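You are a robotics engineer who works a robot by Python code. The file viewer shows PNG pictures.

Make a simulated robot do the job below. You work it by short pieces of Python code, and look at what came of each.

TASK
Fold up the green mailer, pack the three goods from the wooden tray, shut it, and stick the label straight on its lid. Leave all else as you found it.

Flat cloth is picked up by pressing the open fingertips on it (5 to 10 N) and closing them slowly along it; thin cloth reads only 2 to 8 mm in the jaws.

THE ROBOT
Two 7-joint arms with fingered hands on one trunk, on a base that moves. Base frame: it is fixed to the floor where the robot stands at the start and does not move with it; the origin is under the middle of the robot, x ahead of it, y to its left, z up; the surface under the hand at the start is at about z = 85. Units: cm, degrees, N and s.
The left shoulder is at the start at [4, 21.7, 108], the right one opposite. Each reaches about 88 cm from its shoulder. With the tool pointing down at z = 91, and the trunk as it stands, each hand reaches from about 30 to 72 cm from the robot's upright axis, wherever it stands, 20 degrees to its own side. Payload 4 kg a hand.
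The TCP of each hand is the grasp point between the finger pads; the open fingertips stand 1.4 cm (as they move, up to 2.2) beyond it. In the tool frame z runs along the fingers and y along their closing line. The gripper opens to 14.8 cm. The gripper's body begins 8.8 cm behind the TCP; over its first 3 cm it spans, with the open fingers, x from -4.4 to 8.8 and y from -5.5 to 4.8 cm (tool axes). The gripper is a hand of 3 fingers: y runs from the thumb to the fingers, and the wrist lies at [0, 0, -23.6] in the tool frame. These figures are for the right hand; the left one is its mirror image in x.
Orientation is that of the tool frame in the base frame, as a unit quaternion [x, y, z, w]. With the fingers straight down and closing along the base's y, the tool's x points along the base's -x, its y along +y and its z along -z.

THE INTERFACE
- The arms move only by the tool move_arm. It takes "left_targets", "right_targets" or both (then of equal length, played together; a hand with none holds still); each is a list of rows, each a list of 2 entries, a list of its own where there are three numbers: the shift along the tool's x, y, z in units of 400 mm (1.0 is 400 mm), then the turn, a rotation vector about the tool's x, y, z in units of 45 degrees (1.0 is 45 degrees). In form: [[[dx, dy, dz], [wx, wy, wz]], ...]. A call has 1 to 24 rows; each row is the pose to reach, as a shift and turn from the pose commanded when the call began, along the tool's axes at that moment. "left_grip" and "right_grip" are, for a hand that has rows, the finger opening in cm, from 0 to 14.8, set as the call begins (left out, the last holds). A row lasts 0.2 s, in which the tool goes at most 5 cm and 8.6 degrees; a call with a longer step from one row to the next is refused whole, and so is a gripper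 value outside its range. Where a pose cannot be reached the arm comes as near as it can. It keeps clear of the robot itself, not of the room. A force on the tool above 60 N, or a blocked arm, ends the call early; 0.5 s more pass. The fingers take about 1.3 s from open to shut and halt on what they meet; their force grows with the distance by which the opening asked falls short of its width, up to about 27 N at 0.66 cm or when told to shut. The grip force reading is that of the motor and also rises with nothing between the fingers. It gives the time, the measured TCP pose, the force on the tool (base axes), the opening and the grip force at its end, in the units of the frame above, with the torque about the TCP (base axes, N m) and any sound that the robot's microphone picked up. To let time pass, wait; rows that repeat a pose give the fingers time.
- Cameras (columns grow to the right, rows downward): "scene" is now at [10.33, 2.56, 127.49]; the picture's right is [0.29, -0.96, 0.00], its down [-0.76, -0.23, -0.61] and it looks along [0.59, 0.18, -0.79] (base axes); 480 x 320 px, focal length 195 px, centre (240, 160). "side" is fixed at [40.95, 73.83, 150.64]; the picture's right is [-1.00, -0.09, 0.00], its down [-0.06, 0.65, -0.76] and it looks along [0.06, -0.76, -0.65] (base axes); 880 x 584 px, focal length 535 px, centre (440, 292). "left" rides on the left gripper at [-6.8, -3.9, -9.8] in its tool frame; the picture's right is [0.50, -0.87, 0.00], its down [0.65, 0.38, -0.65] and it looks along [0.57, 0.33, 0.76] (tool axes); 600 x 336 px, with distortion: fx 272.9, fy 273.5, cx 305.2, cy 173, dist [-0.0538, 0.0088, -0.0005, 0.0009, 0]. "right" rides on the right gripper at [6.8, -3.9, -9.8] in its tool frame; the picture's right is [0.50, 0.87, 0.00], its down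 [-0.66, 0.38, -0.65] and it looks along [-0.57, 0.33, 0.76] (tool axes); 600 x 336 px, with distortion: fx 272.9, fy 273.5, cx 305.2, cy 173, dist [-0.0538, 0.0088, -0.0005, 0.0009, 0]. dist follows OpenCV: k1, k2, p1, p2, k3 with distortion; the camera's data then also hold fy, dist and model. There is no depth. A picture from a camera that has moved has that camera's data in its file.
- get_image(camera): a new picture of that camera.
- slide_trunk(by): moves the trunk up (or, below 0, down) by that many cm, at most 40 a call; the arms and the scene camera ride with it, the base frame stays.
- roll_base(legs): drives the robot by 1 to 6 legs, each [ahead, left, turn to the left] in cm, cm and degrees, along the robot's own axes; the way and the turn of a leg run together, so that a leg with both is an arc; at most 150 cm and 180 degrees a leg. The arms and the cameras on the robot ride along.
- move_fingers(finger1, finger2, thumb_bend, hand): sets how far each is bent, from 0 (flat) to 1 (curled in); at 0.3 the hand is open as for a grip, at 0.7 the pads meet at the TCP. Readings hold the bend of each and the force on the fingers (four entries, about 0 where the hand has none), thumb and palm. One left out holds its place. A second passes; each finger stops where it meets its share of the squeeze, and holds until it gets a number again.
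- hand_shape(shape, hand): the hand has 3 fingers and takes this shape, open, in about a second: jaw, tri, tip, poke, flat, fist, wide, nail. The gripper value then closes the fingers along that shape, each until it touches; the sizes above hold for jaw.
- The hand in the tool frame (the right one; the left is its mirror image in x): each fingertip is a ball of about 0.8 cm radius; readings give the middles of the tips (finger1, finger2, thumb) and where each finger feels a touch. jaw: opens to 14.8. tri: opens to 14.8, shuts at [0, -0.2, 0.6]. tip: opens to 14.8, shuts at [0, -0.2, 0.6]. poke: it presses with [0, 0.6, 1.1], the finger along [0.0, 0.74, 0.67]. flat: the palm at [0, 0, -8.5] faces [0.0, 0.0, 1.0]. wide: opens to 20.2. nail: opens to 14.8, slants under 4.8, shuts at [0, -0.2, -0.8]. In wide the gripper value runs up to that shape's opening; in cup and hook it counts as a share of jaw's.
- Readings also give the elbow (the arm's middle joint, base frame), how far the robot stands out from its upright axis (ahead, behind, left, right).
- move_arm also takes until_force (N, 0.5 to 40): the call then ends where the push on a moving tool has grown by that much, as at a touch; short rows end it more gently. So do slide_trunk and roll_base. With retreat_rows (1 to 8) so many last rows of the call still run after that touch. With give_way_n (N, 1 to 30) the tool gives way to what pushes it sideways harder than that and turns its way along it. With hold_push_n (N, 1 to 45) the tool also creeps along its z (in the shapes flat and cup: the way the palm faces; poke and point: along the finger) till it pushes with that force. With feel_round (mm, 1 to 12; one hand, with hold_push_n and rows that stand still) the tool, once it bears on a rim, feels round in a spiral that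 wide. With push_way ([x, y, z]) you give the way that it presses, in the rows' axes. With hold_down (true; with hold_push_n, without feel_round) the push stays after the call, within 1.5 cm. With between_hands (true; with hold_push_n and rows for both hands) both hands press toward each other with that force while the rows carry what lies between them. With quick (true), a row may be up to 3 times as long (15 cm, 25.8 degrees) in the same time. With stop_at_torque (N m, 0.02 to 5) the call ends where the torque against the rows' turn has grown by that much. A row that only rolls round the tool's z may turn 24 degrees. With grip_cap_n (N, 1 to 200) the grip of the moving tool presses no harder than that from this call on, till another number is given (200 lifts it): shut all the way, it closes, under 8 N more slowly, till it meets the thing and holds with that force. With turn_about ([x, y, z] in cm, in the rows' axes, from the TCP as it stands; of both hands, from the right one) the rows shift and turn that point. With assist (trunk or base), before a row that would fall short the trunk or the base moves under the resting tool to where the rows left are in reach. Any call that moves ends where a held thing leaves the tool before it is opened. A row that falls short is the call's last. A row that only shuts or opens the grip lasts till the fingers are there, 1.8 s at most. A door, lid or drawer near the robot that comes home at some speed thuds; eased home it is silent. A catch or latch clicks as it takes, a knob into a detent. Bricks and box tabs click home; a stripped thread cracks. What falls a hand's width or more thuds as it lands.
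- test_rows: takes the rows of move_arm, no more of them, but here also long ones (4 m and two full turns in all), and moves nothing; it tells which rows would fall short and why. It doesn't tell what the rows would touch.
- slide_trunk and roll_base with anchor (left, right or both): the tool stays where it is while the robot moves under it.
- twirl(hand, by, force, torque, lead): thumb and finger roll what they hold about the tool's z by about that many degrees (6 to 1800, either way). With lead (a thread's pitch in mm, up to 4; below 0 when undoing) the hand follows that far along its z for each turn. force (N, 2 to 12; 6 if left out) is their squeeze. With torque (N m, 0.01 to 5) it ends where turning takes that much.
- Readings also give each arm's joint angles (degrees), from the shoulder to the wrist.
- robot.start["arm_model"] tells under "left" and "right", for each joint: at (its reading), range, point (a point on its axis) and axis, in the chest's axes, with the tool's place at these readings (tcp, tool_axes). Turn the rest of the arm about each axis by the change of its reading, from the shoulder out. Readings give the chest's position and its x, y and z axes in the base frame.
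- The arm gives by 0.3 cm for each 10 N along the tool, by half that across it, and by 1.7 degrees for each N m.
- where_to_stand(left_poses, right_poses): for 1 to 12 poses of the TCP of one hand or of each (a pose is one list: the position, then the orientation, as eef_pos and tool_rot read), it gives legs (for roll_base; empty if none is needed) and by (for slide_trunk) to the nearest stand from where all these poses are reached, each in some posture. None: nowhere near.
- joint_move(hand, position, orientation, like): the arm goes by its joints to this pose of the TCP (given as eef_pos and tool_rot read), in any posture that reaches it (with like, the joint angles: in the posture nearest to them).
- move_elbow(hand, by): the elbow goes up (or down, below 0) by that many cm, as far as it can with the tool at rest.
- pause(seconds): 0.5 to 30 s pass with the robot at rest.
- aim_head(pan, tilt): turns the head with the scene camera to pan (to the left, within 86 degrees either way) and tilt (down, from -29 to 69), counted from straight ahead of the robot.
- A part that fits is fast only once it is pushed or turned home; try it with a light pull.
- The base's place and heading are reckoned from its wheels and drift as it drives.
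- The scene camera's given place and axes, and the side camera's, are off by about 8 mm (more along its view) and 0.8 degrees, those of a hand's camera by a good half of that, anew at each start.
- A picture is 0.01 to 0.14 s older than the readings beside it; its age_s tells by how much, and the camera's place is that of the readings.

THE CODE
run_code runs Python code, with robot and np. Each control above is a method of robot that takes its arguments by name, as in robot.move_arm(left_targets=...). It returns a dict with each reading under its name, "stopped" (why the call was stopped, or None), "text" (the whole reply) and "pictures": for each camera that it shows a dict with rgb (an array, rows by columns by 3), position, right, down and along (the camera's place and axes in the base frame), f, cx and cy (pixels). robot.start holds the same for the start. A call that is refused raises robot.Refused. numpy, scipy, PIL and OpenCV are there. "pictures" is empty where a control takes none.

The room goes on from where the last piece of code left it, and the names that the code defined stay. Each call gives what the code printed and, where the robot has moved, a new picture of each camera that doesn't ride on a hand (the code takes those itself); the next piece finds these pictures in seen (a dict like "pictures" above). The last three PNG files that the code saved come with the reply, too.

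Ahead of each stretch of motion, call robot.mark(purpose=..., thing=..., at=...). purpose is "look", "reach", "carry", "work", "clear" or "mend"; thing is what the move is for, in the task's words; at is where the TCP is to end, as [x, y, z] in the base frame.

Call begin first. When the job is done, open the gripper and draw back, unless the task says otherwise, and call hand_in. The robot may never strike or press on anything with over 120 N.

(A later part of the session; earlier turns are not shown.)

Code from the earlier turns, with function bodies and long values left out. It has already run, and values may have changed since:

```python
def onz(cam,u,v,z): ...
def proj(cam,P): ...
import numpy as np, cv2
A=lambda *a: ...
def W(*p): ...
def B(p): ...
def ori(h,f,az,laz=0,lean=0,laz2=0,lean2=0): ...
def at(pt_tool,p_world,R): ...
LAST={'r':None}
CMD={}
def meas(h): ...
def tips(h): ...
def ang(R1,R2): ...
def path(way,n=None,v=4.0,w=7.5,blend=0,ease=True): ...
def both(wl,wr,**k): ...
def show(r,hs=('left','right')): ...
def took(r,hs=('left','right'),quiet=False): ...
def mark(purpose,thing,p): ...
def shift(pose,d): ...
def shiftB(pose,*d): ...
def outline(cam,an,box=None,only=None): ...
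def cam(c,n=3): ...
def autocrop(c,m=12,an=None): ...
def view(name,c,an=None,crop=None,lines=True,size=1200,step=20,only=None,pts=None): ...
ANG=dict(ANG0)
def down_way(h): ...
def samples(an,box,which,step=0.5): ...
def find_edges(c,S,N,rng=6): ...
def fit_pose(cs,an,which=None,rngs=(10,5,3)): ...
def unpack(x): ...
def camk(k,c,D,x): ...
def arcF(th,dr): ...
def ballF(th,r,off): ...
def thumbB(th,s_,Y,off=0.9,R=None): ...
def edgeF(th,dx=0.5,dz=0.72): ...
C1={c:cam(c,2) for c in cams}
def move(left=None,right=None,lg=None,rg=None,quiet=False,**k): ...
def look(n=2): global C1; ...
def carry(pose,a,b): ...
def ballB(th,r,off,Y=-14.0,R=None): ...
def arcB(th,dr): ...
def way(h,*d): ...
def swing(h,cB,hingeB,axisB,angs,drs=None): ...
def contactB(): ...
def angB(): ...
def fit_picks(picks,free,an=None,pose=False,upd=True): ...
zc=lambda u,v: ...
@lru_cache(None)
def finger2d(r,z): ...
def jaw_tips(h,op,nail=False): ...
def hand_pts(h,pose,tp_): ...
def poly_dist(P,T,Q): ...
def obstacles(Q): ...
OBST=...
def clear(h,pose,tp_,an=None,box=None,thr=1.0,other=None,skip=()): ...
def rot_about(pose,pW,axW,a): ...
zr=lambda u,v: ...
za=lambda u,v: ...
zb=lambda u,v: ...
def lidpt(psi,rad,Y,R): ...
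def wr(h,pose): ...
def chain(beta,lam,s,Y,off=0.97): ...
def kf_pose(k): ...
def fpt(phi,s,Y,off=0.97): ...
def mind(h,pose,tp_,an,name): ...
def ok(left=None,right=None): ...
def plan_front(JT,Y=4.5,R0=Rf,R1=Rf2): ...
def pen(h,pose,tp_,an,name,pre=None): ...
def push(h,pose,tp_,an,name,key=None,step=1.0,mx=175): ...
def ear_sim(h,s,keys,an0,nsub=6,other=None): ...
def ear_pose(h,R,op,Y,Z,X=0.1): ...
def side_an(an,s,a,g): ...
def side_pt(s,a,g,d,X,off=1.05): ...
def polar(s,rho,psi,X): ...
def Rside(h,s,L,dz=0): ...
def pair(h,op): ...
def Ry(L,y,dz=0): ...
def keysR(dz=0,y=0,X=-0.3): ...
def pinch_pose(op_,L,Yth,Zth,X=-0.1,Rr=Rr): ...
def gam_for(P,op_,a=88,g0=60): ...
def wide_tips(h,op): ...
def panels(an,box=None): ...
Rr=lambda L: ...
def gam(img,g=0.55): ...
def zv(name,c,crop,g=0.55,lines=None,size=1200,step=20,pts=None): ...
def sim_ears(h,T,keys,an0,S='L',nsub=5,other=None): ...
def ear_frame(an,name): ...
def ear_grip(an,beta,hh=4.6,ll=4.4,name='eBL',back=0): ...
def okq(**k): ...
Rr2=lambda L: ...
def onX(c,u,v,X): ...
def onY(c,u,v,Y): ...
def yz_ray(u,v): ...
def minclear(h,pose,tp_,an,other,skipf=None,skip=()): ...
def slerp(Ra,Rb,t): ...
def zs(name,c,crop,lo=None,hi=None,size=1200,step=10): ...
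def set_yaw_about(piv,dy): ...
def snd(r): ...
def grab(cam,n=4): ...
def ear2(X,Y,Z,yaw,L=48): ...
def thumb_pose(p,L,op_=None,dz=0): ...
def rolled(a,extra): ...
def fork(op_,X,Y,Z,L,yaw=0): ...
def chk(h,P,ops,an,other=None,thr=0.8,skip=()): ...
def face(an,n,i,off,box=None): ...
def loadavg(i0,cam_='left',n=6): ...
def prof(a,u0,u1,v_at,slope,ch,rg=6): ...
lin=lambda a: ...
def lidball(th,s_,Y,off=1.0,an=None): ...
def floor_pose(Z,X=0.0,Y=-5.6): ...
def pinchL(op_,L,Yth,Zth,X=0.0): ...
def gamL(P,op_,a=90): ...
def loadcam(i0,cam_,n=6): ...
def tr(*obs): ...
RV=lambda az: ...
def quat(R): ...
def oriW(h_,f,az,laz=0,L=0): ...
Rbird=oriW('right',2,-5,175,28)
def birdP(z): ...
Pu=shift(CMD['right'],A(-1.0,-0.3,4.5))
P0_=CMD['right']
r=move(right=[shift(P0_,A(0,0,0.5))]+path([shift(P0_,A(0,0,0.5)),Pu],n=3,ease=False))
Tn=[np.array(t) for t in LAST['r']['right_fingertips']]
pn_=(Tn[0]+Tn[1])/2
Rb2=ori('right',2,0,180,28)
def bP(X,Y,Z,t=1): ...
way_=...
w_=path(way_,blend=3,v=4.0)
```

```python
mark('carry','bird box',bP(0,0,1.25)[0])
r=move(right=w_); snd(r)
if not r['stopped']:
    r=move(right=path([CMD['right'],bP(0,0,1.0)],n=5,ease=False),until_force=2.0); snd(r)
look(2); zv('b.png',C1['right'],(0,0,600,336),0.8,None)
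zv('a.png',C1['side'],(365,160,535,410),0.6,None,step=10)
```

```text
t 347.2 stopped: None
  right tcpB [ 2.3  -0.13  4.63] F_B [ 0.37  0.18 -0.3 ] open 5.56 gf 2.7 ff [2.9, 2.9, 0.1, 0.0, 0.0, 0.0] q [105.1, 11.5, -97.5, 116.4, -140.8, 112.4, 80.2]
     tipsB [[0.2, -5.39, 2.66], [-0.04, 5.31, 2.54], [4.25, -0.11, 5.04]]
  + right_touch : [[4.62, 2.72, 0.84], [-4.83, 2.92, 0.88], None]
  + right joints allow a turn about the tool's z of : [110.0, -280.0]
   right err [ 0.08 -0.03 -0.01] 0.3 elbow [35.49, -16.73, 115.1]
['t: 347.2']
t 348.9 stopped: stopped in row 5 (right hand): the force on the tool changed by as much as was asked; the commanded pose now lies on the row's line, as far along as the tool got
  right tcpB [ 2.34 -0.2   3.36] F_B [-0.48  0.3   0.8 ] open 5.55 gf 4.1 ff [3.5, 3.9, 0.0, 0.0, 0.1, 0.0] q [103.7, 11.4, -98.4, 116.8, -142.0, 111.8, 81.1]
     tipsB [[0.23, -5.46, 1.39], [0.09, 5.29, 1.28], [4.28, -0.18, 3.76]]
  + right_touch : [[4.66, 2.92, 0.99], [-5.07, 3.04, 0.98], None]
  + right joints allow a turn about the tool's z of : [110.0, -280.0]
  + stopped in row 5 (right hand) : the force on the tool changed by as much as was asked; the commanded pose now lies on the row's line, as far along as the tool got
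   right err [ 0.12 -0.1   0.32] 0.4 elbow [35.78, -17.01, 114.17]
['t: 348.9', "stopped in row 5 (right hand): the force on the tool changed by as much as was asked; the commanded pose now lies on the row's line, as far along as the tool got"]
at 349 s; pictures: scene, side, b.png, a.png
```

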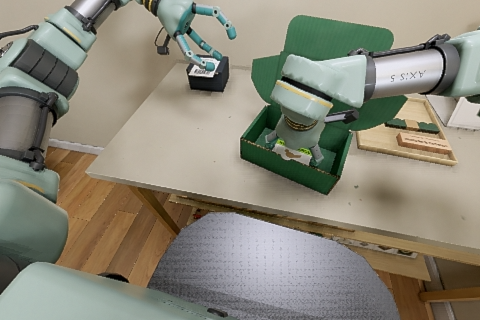

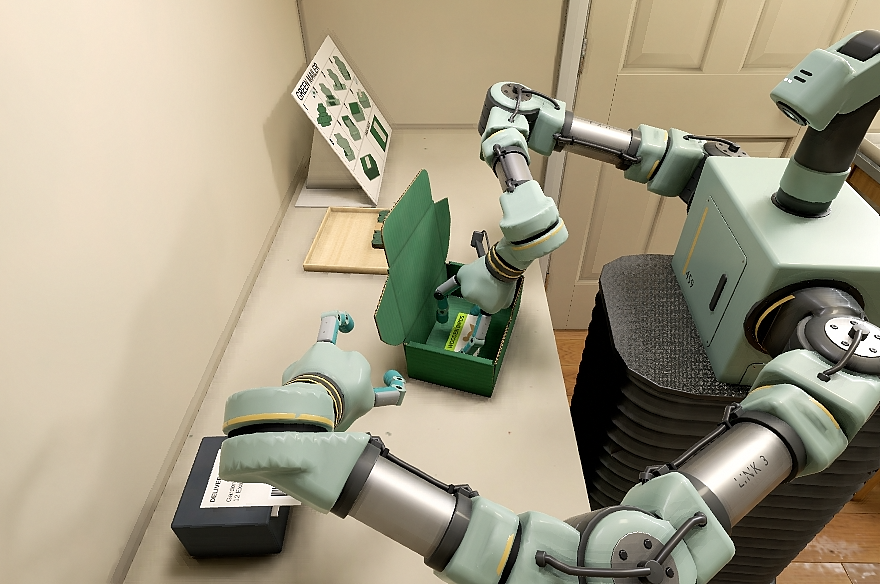

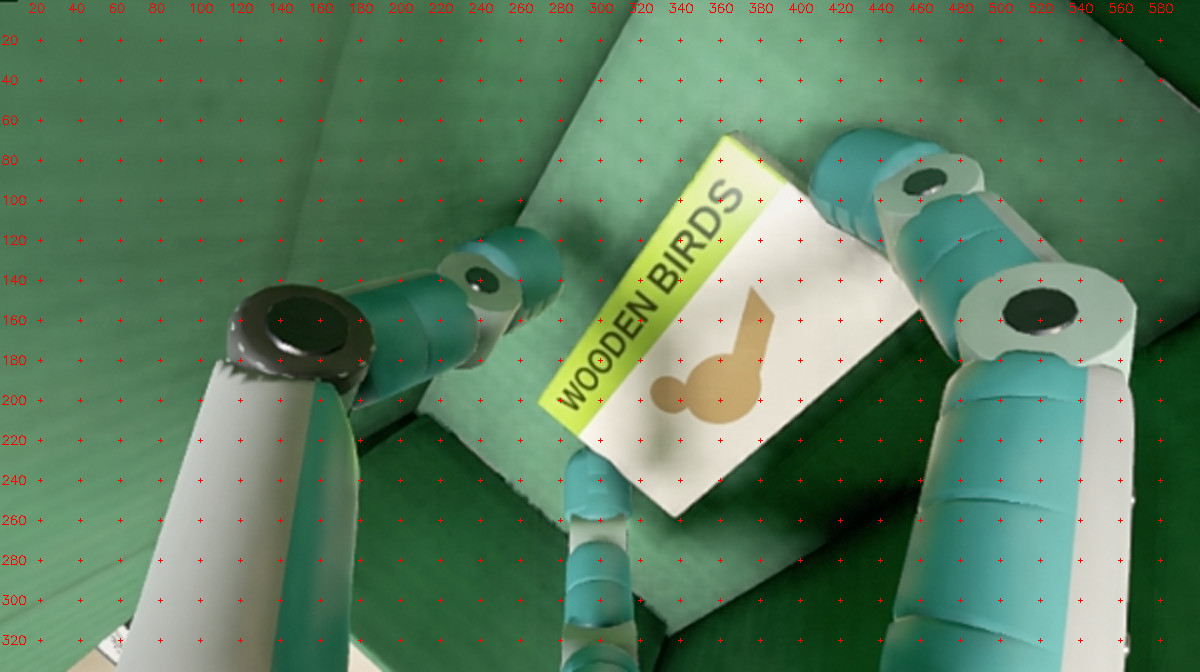

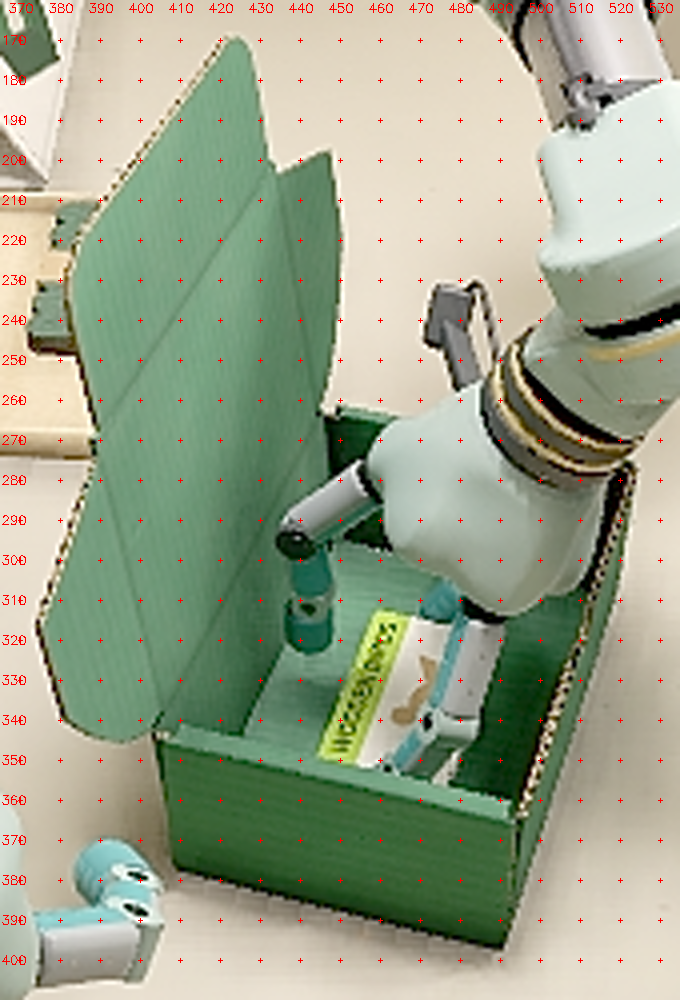

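```python
mark('clear','bird box',bP(0,0,9)[0])
r=took(robot.move_fingers(finger1=0.38,finger2=0.365,hand='right'),('right',)); snd(r)
Tn2=[np.array(t) for t in r['right_fingertips']]
Ror=oriW('right',2,0.3); To=wide_tips('right',6.8)
def orP(z,x=53.15,y=-23.35): return (A(x,y,z+0.6),Ror)
up=bP(-0.2,0,9.6)
w1_=path([CMD['right'],bP(0,0,3),up],n=3)
print([clear('right',p,Tn2,ANG,thr=0.8) for p in w1_])
r=move(right=w1_); snd(r)
way_=[CMD['right'],(W(0.0,-7,13),slerp(Rb2,Ror,0.3)),(W(-0.5,-16,12.5),slerp(Rb2,Ror,0.55)),(W(5,-24.5,11.5),slerp(Rb2,Ror,0.8)),orP(93),orP(88.9)]
w_=path(way_,blend=3,v=4.0)
chk('right',w_,[6.8]*len(w_),ANG,thr=1.5); print(clear('right',orP(86.75),To,ANG,thr=1.5),ok(right=w_))
```

```text
t 349.9 stopped: None
  right tcpB [ 2.27 -0.25  3.52] F_B [ 1.67 -0.14  3.9 ] open 6.84 gf 2.3 ff [2.3, 1.7, 0.1, 0.1, 0.0, 0.0] q [103.9, 11.4, -98.4, 116.7, -142.0, 111.9, 81.1]
     tipsB [[-0.33, -6.68, 1.28], [-0.61, 6.4, 1.38], [4.21, -0.23, 3.93]]
  + left_mean force : [-0.25, 0.01, 0.09]
  + right_mean force : [0.46, 0.35, 2.51]
  + right_touch : [[6.56, 4.08, 1.41], [-6.97, 4.25, 1.39], None]
['t: 349.9']
['', '', '']
t 350.7 stopped: stopped in row 3 (right hand): the held thing left the tool; the commanded pose is now the measured one
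  right tcpB [ 2.36 -0.14  5.19] F_B [-0.66 -0.25 -1.1 ] open 6.64 gf 0.1 ff [0.0, 0.0, 0.1, 0.0, 0.0, 0.0] q [106.0, 11.2, -97.4, 115.9, -139.7, 112.8, 79.8]
     tipsB [[-0.41, -6.2, 3.03], [-0.38, 6.06, 2.88], [4.31, -0.14, 5.6]]
  + right joints allow a turn about the tool's z of : [110.0, -280.0]
  + stopped in row 3 (right hand) : the held thing left the tool; the commanded pose is now the measured one
   right err [ 0.34 -0.04 -6.45] 0.7 elbow [35.47, -16.83, 115.44]
['t: 350.7', 'stopped in row 3 (right hand): the held thing left the tool; the commanded pose is now the measured one']
0 [ 1.9 -1.5  6.7] 6.8 wr 40.0 f2_dist/lid 0.3 f2_tip/lid 0.4 f2_tip/Bk 0.4 f2_dist/Bk 0.6 f2_mid/lid 0.6
1 [ 1.  -4.   9.6] 6.8 wr 39.0 f0_dist/sR 1.3 f0_dist/iR 1.3 f2_dist/lid 1.5
2 [ 0.2 -6.7 12.1] 6.8 wr 38.3 
3 [ -0.2 -10.4  12.8] 6.8 wr 37.2 
4 [ -0.3 -14.3  12.6] 6.8 wr 36.3 
5 [  0.8 -17.9  12.3] 6.8 wr 36.9 f2_dist/dR 1.4 f2_mid/dR 1.5
6 [  2.8 -21.2  11.9] 6.8 wr 38.8 
7 [  5.3 -24.1  11.4] 6.8 wr 41.3 
8 [  8.7 -25.7  10.7] 6.8 wr 44.8 
9 [ 12.3 -27.    9.9] 6.8 wr 48.6 
10 [ 15.8 -28.2   9.1] 6.8 wr 52.4 
11 [ 18.4 -29.    6.6] 6.8 wr 54.8 
12 [ 18.4 -29.    4.5] 6.8 wr 54.5 f1_tip/orange 1.3 f0_tip/orange 1.3 f2_tip/orange 1.3
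f0_tip/tray 0.4 f1_tip/tray 0.4 f2_tip/tray 0.4 f1_dist/rimN 0.4 f0_dist/rimN 0.4 f1_tip/orange 0.5 f0_tip/orange 0.5 f1_tip/rimN 0.5 f0_tip/rimN 0.5 f2_tip/orange 0.6 f0_dist/rimR 0.6 f1_dist/orange 0.6 f0_dist/orange 0.6 f0_dist/tray 0.8 f1_dist/tray 0.8 f2_dist/tray 0.8 f2_dist/orange 0.9 f0_tip/table 0.9 f1_tip/table 0.9 f2_tip/table 0.9 f0_tip/rimR 1.0 f2_dist/hedge 1.1 f0_dist/table 1.3 f1_dist/table 1.3 f2_dist/table 1.3 OK
at 351 s; pictures: scene, side
```

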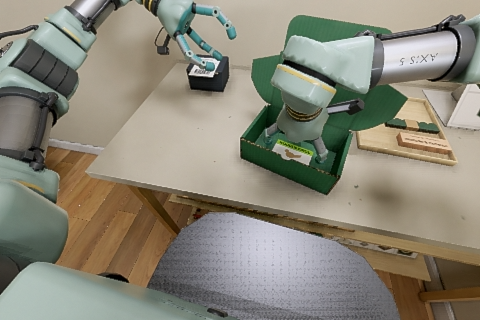

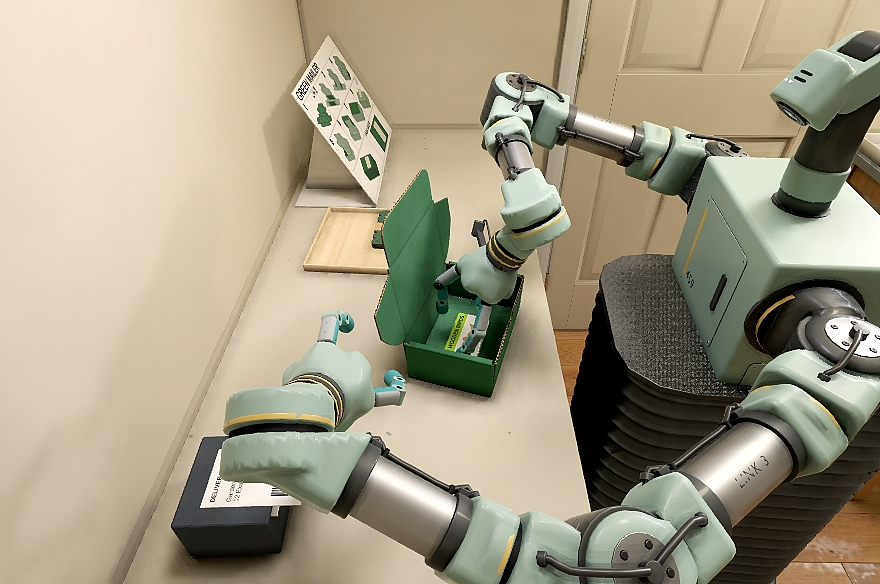

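```python
way_=[CMD['right'],(W(0.5,-0.7,9.5),slerp(Rb2,Ror,0.22)),(W(-0.3,-7,13),slerp(Rb2,Ror,0.45)),(W(-1.0,-17,12.5),slerp(Rb2,Ror,0.65)),(W(5,-25,11.5),slerp(Rb2,Ror,0.85)),orP(93),orP(88.9)]
w_=path(way_,blend=2.5,v=4.0)
chk('right',w_,[6.8]*len(w_),ANG,thr=1.2); print(ok(right=w_))
mark('reach','orange carton',orP(86.75)[0])
r=move(right=w_,rg=6.8); snd(r); print(tips('right'))
look(2); cr=C1['right']; zv('b.png',cr,(0,0,600,336),0.8,None)
zv('a.png',C1['side'],(365,160,535,410),0.6,None,step=10)
```

```text
0 [ 1.6 -0.4  7.1] 6.8 wr 40.8 f2_dist/lid 0.7 f2_tip/lid 0.7 f2_tip/Bk 0.8 f2_mid/lid 1.0 f2_dist/Bk 1.0
1 [ 0.4 -2.  10.1] 6.8 wr 40.7 
2 [-0.1 -5.2 12. ] 6.8 wr 39.9 
3 [-0.4 -8.7 12.9] 6.8 wr 38.8 
4 [ -0.7 -12.5  12.7] 6.8 wr 37.5 
5 [ -0.8 -16.2  12.5] 6.8 wr 36.6 
6 [  0.9 -19.5  12.2] 6.8 wr 37.6 
7 [  3.1 -22.4  11.8] 6.8 wr 39.6 
8 [  5.7 -25.   11.3] 6.8 wr 42.3 
9 [  9.1 -26.2  10.6] 6.8 wr 45.7 
10 [ 12.6 -27.3   9.8] 6.8 wr 49.2 
11 [ 16.1 -28.4   9.1] 6.8 wr 52.8 
12 [ 18.4 -29.    6.6] 6.8 wr 54.8 
13 [ 18.4 -29.    4.5] 6.8 wr 54.5 
OK
t 354.9 stopped: None
  right tcpB [ 18.51 -28.95   4.4 ] F_B [-0.56 -0.23  0.5 ] open 6.82 gf 0.0 ff [0.0, 0.1, 0.0, 0.0, 0.0, 0.1] q [105.1, 44.2, -102.9, 78.2, -114.0, 108.8, -3.0]
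     tipsB [[17.3, -32.98, 3.77], [15.63, -25.81, 3.81], [22.62, -27.98, 3.8]]
  + right joints allow a turn about the tool's z of : [200.0, -170.0]
   right err [ 0.15  0.08 -0.1 ] 0.6 elbow [27.81, -35.94, 112.57]
['t: 354.9']
[[ 51.26 -26.98  88.77]
 [ 51.17 -19.62  88.81]
 [ 57.53 -23.24  88.8 ]]
at 355 s; pictures: scene, side, b.png, a.png
```

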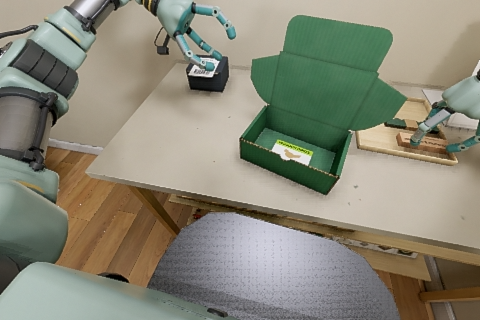

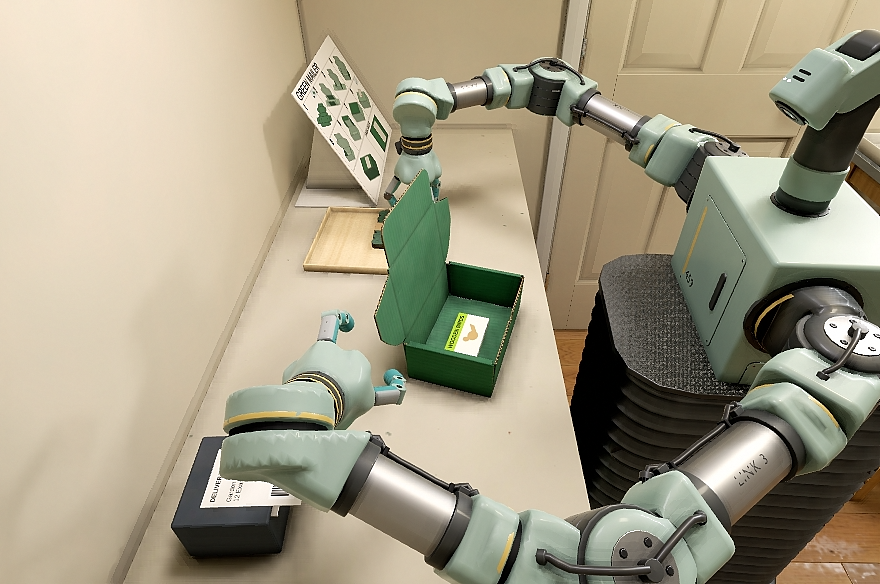

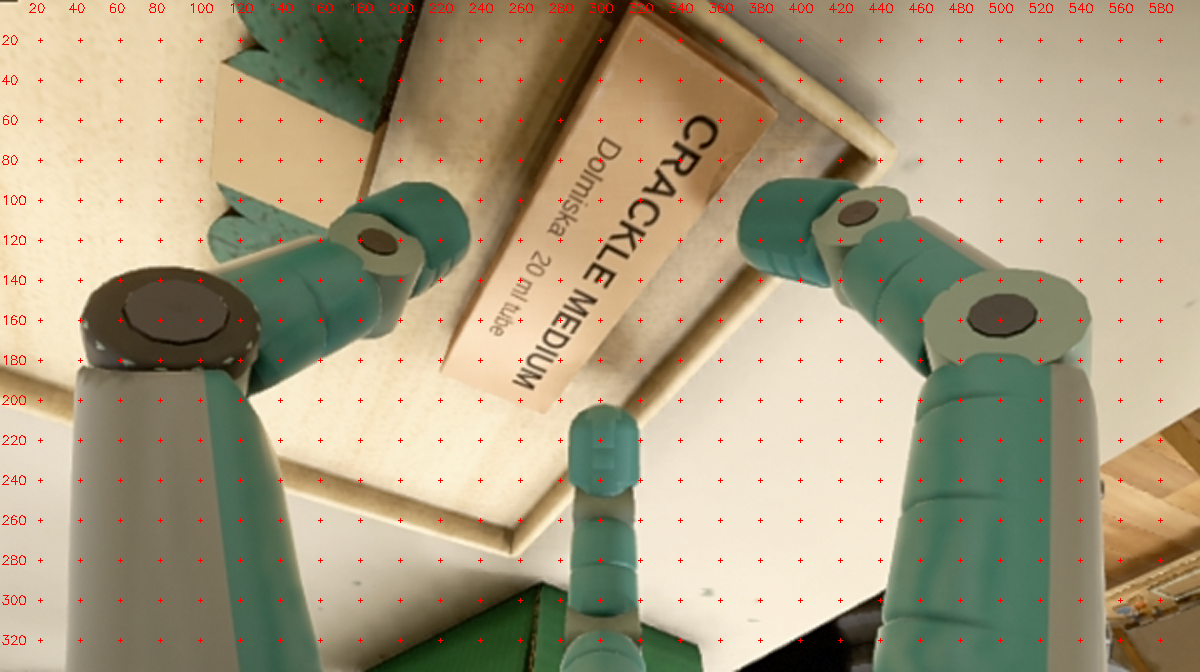

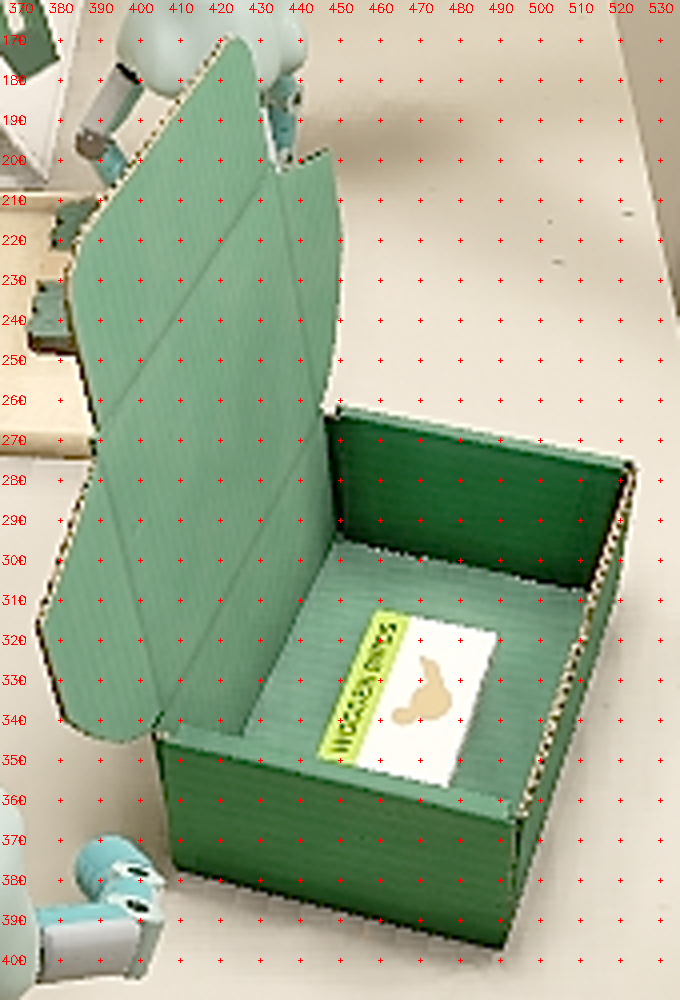

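```python
cs=np.array([onz(cr,*uv,87.25) for uv in [(221,186),(271,206),(387,58),(327,12)]]); print(cs.round(2),cs.mean(0))
print('hedge band',np.array([onz(cr,*uv,86.78) for uv in [(110,32),(108,91),(187,66),(178,105)]]).round(2))
print('bird in box',B(np.array([onz(C1['side'],*uv,86.4) for uv in [(460,312.5),(489,318),(477,356.5),(444,349.5)]])).round(2))
cx=float(np.clip(cs[:,0].mean(),53.8,54.4))
xo=cx-0.93
r=move(right=path([CMD['right'],orP(87.6,xo),orP(86.78,xo)],n=3,ease=False)); snd(r)
if np.linalg.norm(r['right_ft_force'])<3:
    r=move(right=[orP(86.78,xo+0.08)]*3,rg=0,grip_cap_n=9); snd(r); print(tips('right'))
look(1); zv('b.png',C1['right'],(0,0,600,336),0.8,None)
```

```text
[[ 55.99 -17.84  87.25]
 [ 52.62 -17.8   87.25]
 [ 52.52 -28.64  87.25]
 [ 55.66 -28.76  87.25]] [ 54.2  -23.26  87.25]
hedge band [[ 63.1  -23.5   86.78]
 [ 62.88 -20.57  86.78]
 [ 59.81 -23.72  86.78]
 [ 59.67 -21.57  86.78]]
bird in box [[ 2.75 -4.9   1.4 ]
 [-2.51 -5.01  1.4 ]
 [-2.74  4.55  1.4 ]
 [ 2.85  4.62  1.4 ]]
t 355.9 stopped: None
  right tcpB [ 18.5  -28.94   2.24] F_B [ 0.16  0.65 -0.3 ] open 6.82 gf 0.0 ff [0.0, 0.0, 0.0, 0.1, 0.1, 0.0] q [102.6, 44.5, -102.5, 78.7, -114.3, 106.4, -1.5]
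     tipsB [[17.27, -32.97, 1.61], [15.63, -25.79, 1.66], [22.61, -27.99, 1.64]]
  + right joints allow a turn about the tool's z of : [200.0, -170.0]
   right err [ 0.02  0.07 -0.14] 0.5 elbow [27.67, -36.14, 111.72]
['t: 355.9']
t 357.7 stopped: None
  right tcpB [ 18.56 -28.85   2.13] F_B [0.15 0.24 0.3 ] open 4.41 gf 9.5 ff [4.1, 5.2, 0.1, 0.1, 9.4, 0.0] q [102.4, 44.5, -102.5, 78.7, -114.3, 106.2, -1.5]
     tipsB [[17.62, -31.09, 1.71], [16.79, -27.35, 1.75], [21.66, -28.1, 1.53]]
  + left_mean force : [0.05, 0.03, -0.25]
  + right_mean force : [0.24, -0.01, 0.19]
  + right_touch : [[1.94, 0.91, 0.39], [-1.98, 0.84, 0.62], [0.02, -2.63, 0.6]]
  + right joints allow a turn about the tool's z of : [200.0, -170.0]
   right err [ 0.    0.14 -0.25] 0.5 elbow [27.68, -36.12, 111.44]
['t: 357.7']
[[ 51.98 -25.19  86.71]
 [ 51.98 -21.36  86.75]
 [ 56.57 -23.15  86.53]]
at 358 s; pictures: scene, side, b.png
```

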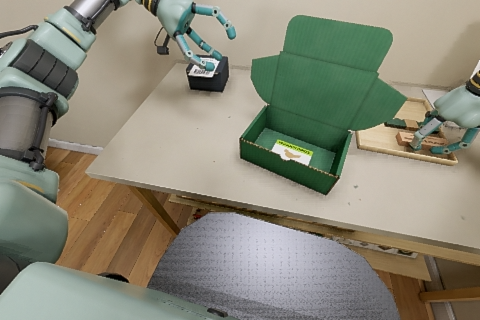

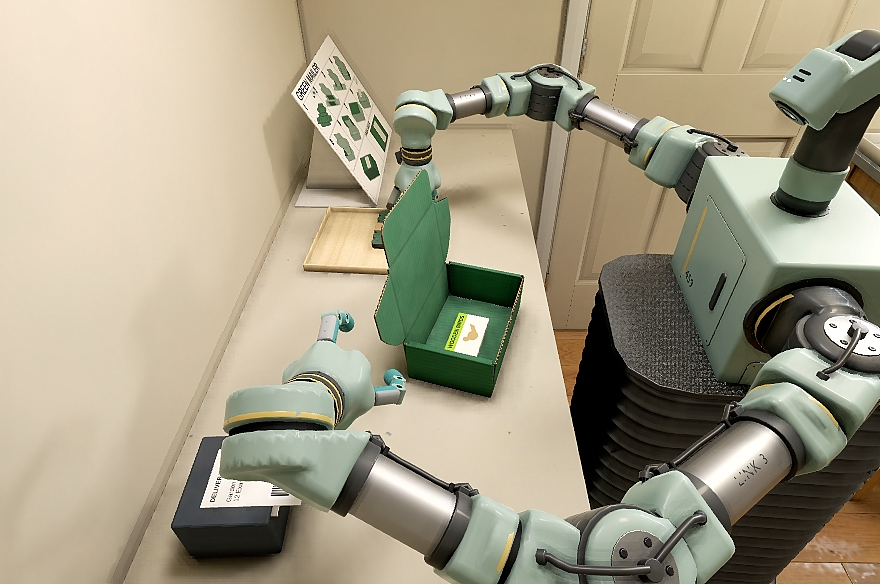

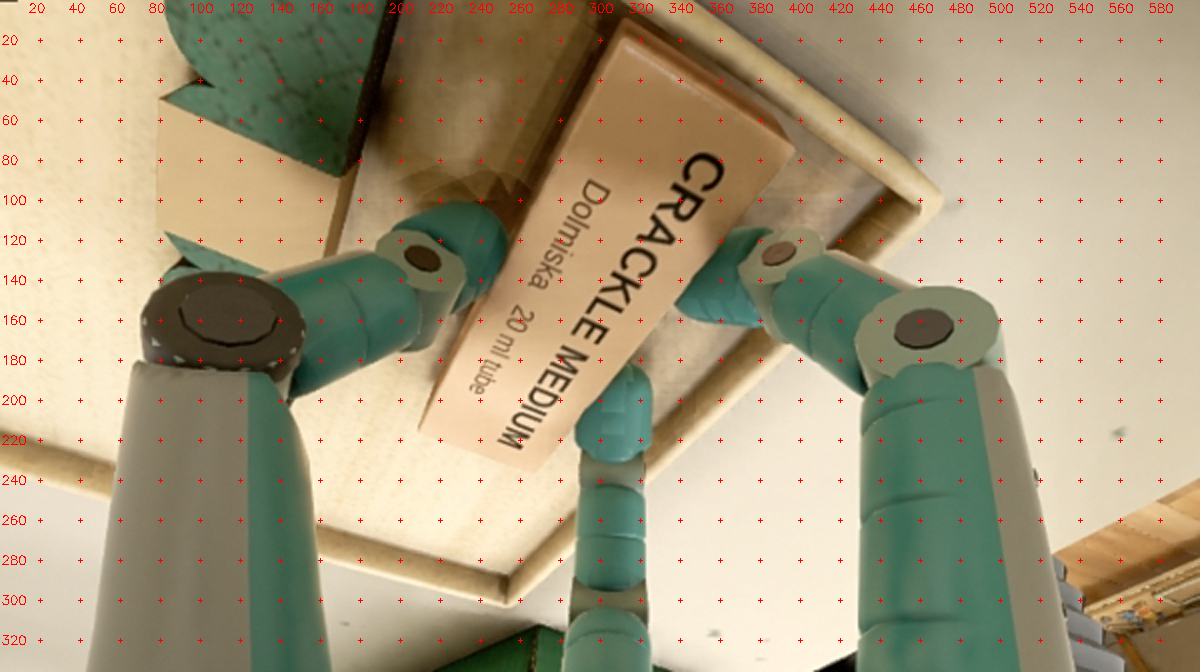

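```python
look(1)
print(C1.keys())
from PIL import Image
Image.fromarray(C1['side']['rgb']).save('/tmp/a_side.png')
Image.fromarray(C1['right']['rgb']).resize((1200,672)).save('/tmp/a_right.png')
Image.fromarray(C1['scene']['rgb']).resize((1200,800)).save('/tmp/a_scene.png')
import dis
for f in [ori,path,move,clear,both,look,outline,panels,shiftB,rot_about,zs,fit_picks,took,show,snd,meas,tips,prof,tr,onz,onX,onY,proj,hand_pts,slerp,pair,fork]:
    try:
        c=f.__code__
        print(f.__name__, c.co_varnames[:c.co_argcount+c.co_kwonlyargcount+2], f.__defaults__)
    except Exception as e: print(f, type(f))
```

```text
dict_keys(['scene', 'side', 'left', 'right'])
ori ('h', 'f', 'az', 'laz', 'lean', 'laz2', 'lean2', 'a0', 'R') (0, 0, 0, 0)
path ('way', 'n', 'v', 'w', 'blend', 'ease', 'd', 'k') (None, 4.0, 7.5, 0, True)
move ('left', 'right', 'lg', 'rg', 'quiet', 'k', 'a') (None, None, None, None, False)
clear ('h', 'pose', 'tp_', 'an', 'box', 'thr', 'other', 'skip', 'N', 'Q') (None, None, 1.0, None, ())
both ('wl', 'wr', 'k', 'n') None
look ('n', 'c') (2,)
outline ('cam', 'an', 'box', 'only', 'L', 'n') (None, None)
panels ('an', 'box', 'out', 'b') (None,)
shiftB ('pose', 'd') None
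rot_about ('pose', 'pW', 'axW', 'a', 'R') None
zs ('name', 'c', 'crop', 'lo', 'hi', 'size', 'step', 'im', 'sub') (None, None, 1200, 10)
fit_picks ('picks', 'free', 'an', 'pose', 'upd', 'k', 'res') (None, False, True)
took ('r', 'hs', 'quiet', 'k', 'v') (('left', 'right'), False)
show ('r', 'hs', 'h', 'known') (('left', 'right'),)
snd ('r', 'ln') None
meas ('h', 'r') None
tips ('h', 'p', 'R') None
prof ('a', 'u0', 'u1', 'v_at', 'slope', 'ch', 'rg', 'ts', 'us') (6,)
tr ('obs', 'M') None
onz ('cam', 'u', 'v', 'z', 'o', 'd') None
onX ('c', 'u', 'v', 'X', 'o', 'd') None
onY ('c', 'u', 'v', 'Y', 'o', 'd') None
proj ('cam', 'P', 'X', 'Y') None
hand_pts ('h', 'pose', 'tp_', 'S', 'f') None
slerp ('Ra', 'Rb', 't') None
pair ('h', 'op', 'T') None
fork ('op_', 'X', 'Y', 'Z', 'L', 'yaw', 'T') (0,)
at 358 s; pictures: a_side.png, a_right.png, a_scene.png
```

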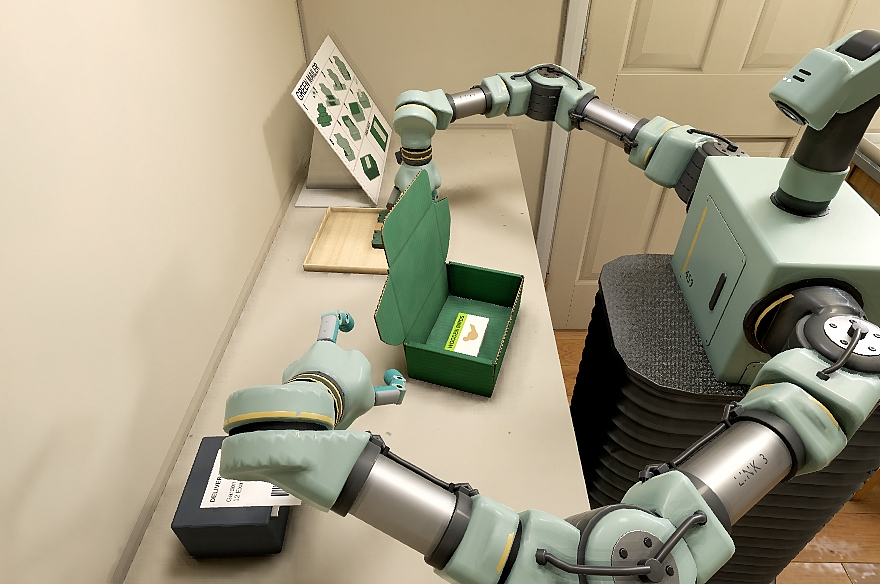

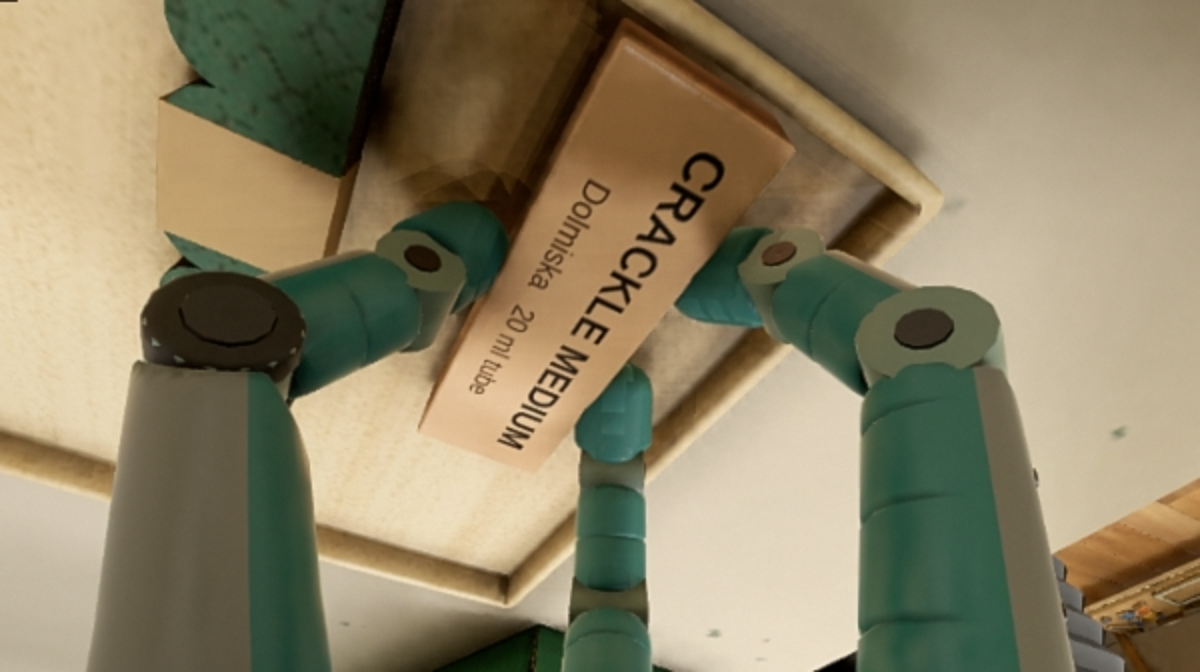

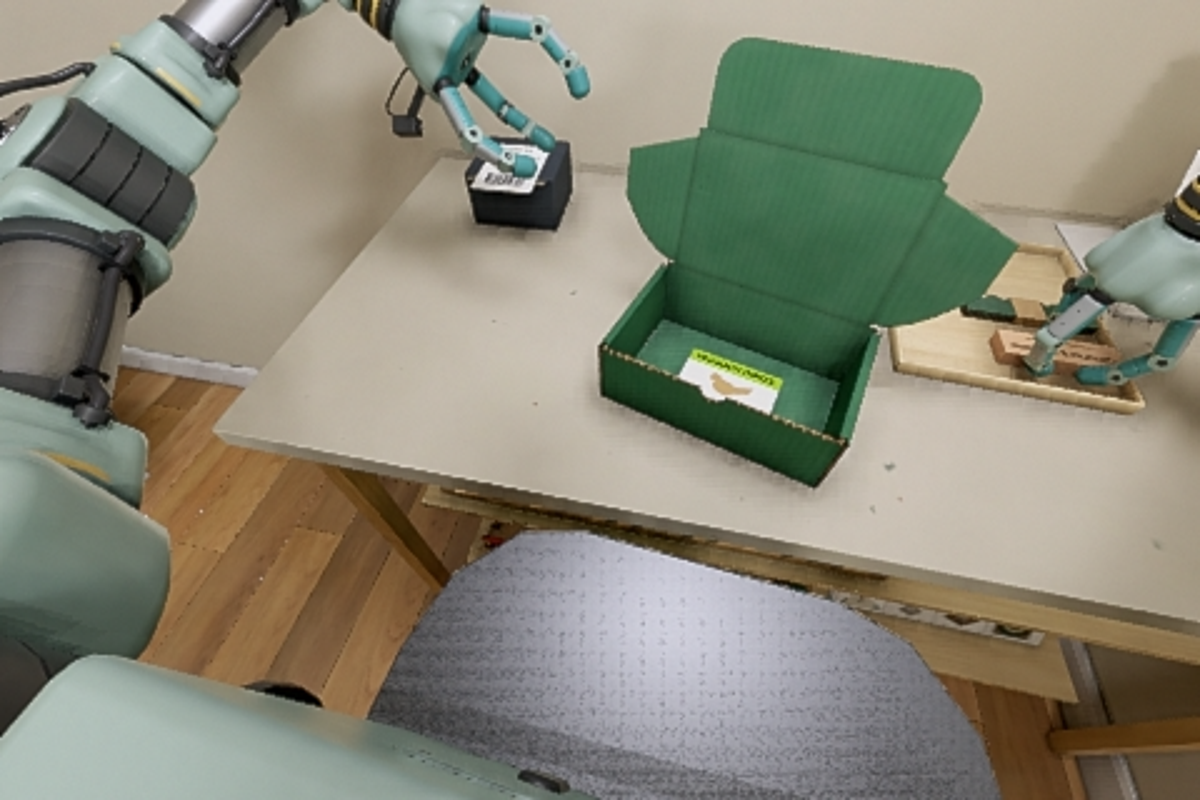

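```python
OBST.pop('orange',None)
Rb=ori('right',2,0)
p0=CMD['right']
way=[p0,(p0[0]+A(-0.3,0,4.0),Ror),(W(5,-24.5,11.5),slerp(Ror,Rb,0.5)),(W(-1,-17,12.5),Rb),(W(-0.7,-6,12.3),Rb),(W(-0.55,-0.3,9.5),Rb),(W(-0.5,-0.2,4.2),Rb)]
print(B(p0[0]))
P=path(way,v=4.0,blend=1.5)
print(len(P),ok(right=P))
chk('right',P,[4.4]*len(P),ANG,other=None,thr=1.5)
# carton corners
def cart(pose,hl=5.45,hw=1.75):
    c=pose[0]+pose[1]@A(0,-0.85,0)
    return [B(c+pose[1]@A(sx*hl,sy*hw,1.8)) for sx in(-1,1) for sy in (-1,1)]
for p in P: 
    C=np.array(cart(p)); print(C.min(0).round(1),C.max(0).round(1))
print(panels(ANG)['dR'][0] if 0 else '')
```

```text
[ 18.56 -28.99   2.38]
14 OK
0 [ 18.4 -29.    4.5] 4.4 wr 54.6 
1 [ 16.2 -28.4   7.2] 4.4 wr 52.9 
2 [ 12.8 -27.2   8.5] 4.4 wr 49.8 
3 [  9.4 -26.    9.8] 4.4 wr 46.9 
4 [  6.  -24.8  11.1] 4.4 wr 44.1 
5 [  3.2 -22.3  11.8] 4.4 wr 42.1 
6 [  0.9 -19.3  12.2] 4.4 wr 40.7 
7 [ -0.9 -16.   12.5] 4.4 wr 40.3 
8 [ -0.9 -12.2  12.4] 4.4 wr 41.8 
9 [-0.8 -8.3 12.3] 4.4 wr 43.6 
10 [-0.7 -4.6 11.6] 4.4 wr 45.4 
11 [-0.6 -1.2  9.9] 4.4 wr 47.0 
12 [-0.5 -0.2  6.3] 4.4 wr 46.9 
13 [-0.5 -0.2  4.2] 4.4 wr 46.6 f2_mid/lid 1.1 f2_mid/Bk 1.2
[ 16.3 -34.5   2.7] [ 22.1 -23.1   2.7]
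[ 14.2 -33.9   5.4] [ 19.9 -22.5   5.4]
[ 11.  -32.7   6.7] [ 16.3 -21.4   6.7]
[  7.7 -31.5   8. ] [ 12.8 -20.2   8. ]
[  4.5 -30.3   9.3] [  9.2 -19.1   9.3]
[  1.9 -27.8  10. ] [  6.3 -16.7  10. ]
[ -0.2 -24.8  10.4] [  3.6 -13.8  10.4]
[ -1.8 -21.5  10.7] [  1.7 -10.6  10.7]
[ -1.8 -17.6  10.6] [ 1.7 -6.7 10.6]
[ -1.7 -13.8  10.5] [ 1.8 -2.9 10.5]
[ -1.6 -10.1   9.8] [1.9 0.8 9.8]
[-1.5 -6.6  8.1] [2.  4.3 8.1]
[-1.4 -5.7  4.5] [2.1 5.2 4.5]
[-1.4 -5.6  2.4] [2.1 5.3 2.4]
at 358 s; pictures: scene, side
```

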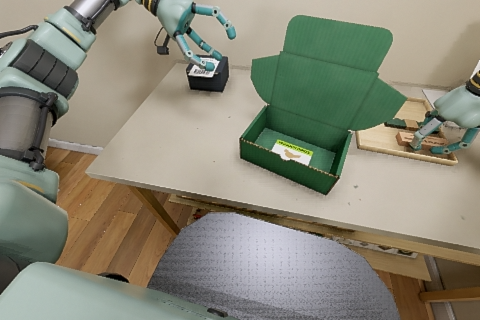

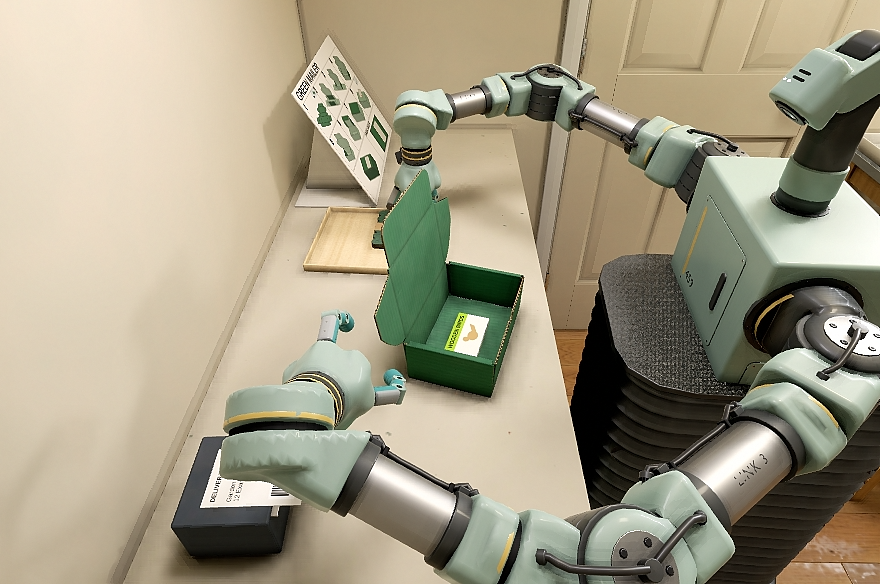

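```python
way=[p0,(p0[0]+A(-0.2,0,5.0),Ror),(W(5,-25,12),slerp(Ror,Rb,0.5)),(W(-1.2,-17,12.7),Rb),(W(-1.0,-6,12.5),Rb),(W(-0.85,-0.4,10),Rb),(W(-0.8,-0.2,4.2),Rb)]
P=path(way,v=3.6,blend=1.2)
print(len(P),ok(right=P))
mark('carry','orange carton',W(-0.8,-0.2,3.1))
r=move(right=P)
look(1)
Image.fromarray(C1['right']['rgb']).resize((1200,672)).save('/tmp/a_right.png')
zv('/tmp/a_side.png',C1['side'],(340,150,580,420),0.6)
```

```text
16 OK
t 362.2 stopped: None
  right tcpB [-0.92 -0.34  4.21] F_B [-0.59 -0.13  0.6 ] open 4.36 gf 8.7 ff [5.9, 4.9, 0.1, 0.1, 11.0, 0.1] q [100.1, 14.8, -90.1, 102.8, -115.7, 109.6, 64.5]
     tipsB [[-2.26, -2.13, 3.83], [-2.17, 1.44, 3.83], [2.47, -0.29, 3.67]]
  + right_touch : [[1.88, 0.65, 0.47], [-1.84, 0.69, 0.59], [0.06, -2.86, 0.63]]
  + right joints allow a turn about the tool's z of : [140.0, -240.0]
   right err [-0.12 -0.14  0.01] 0.4 elbow [35.78, -19.13, 112.79]
at 362 s; pictures: scene, side, a_right.png, a_side.png
```

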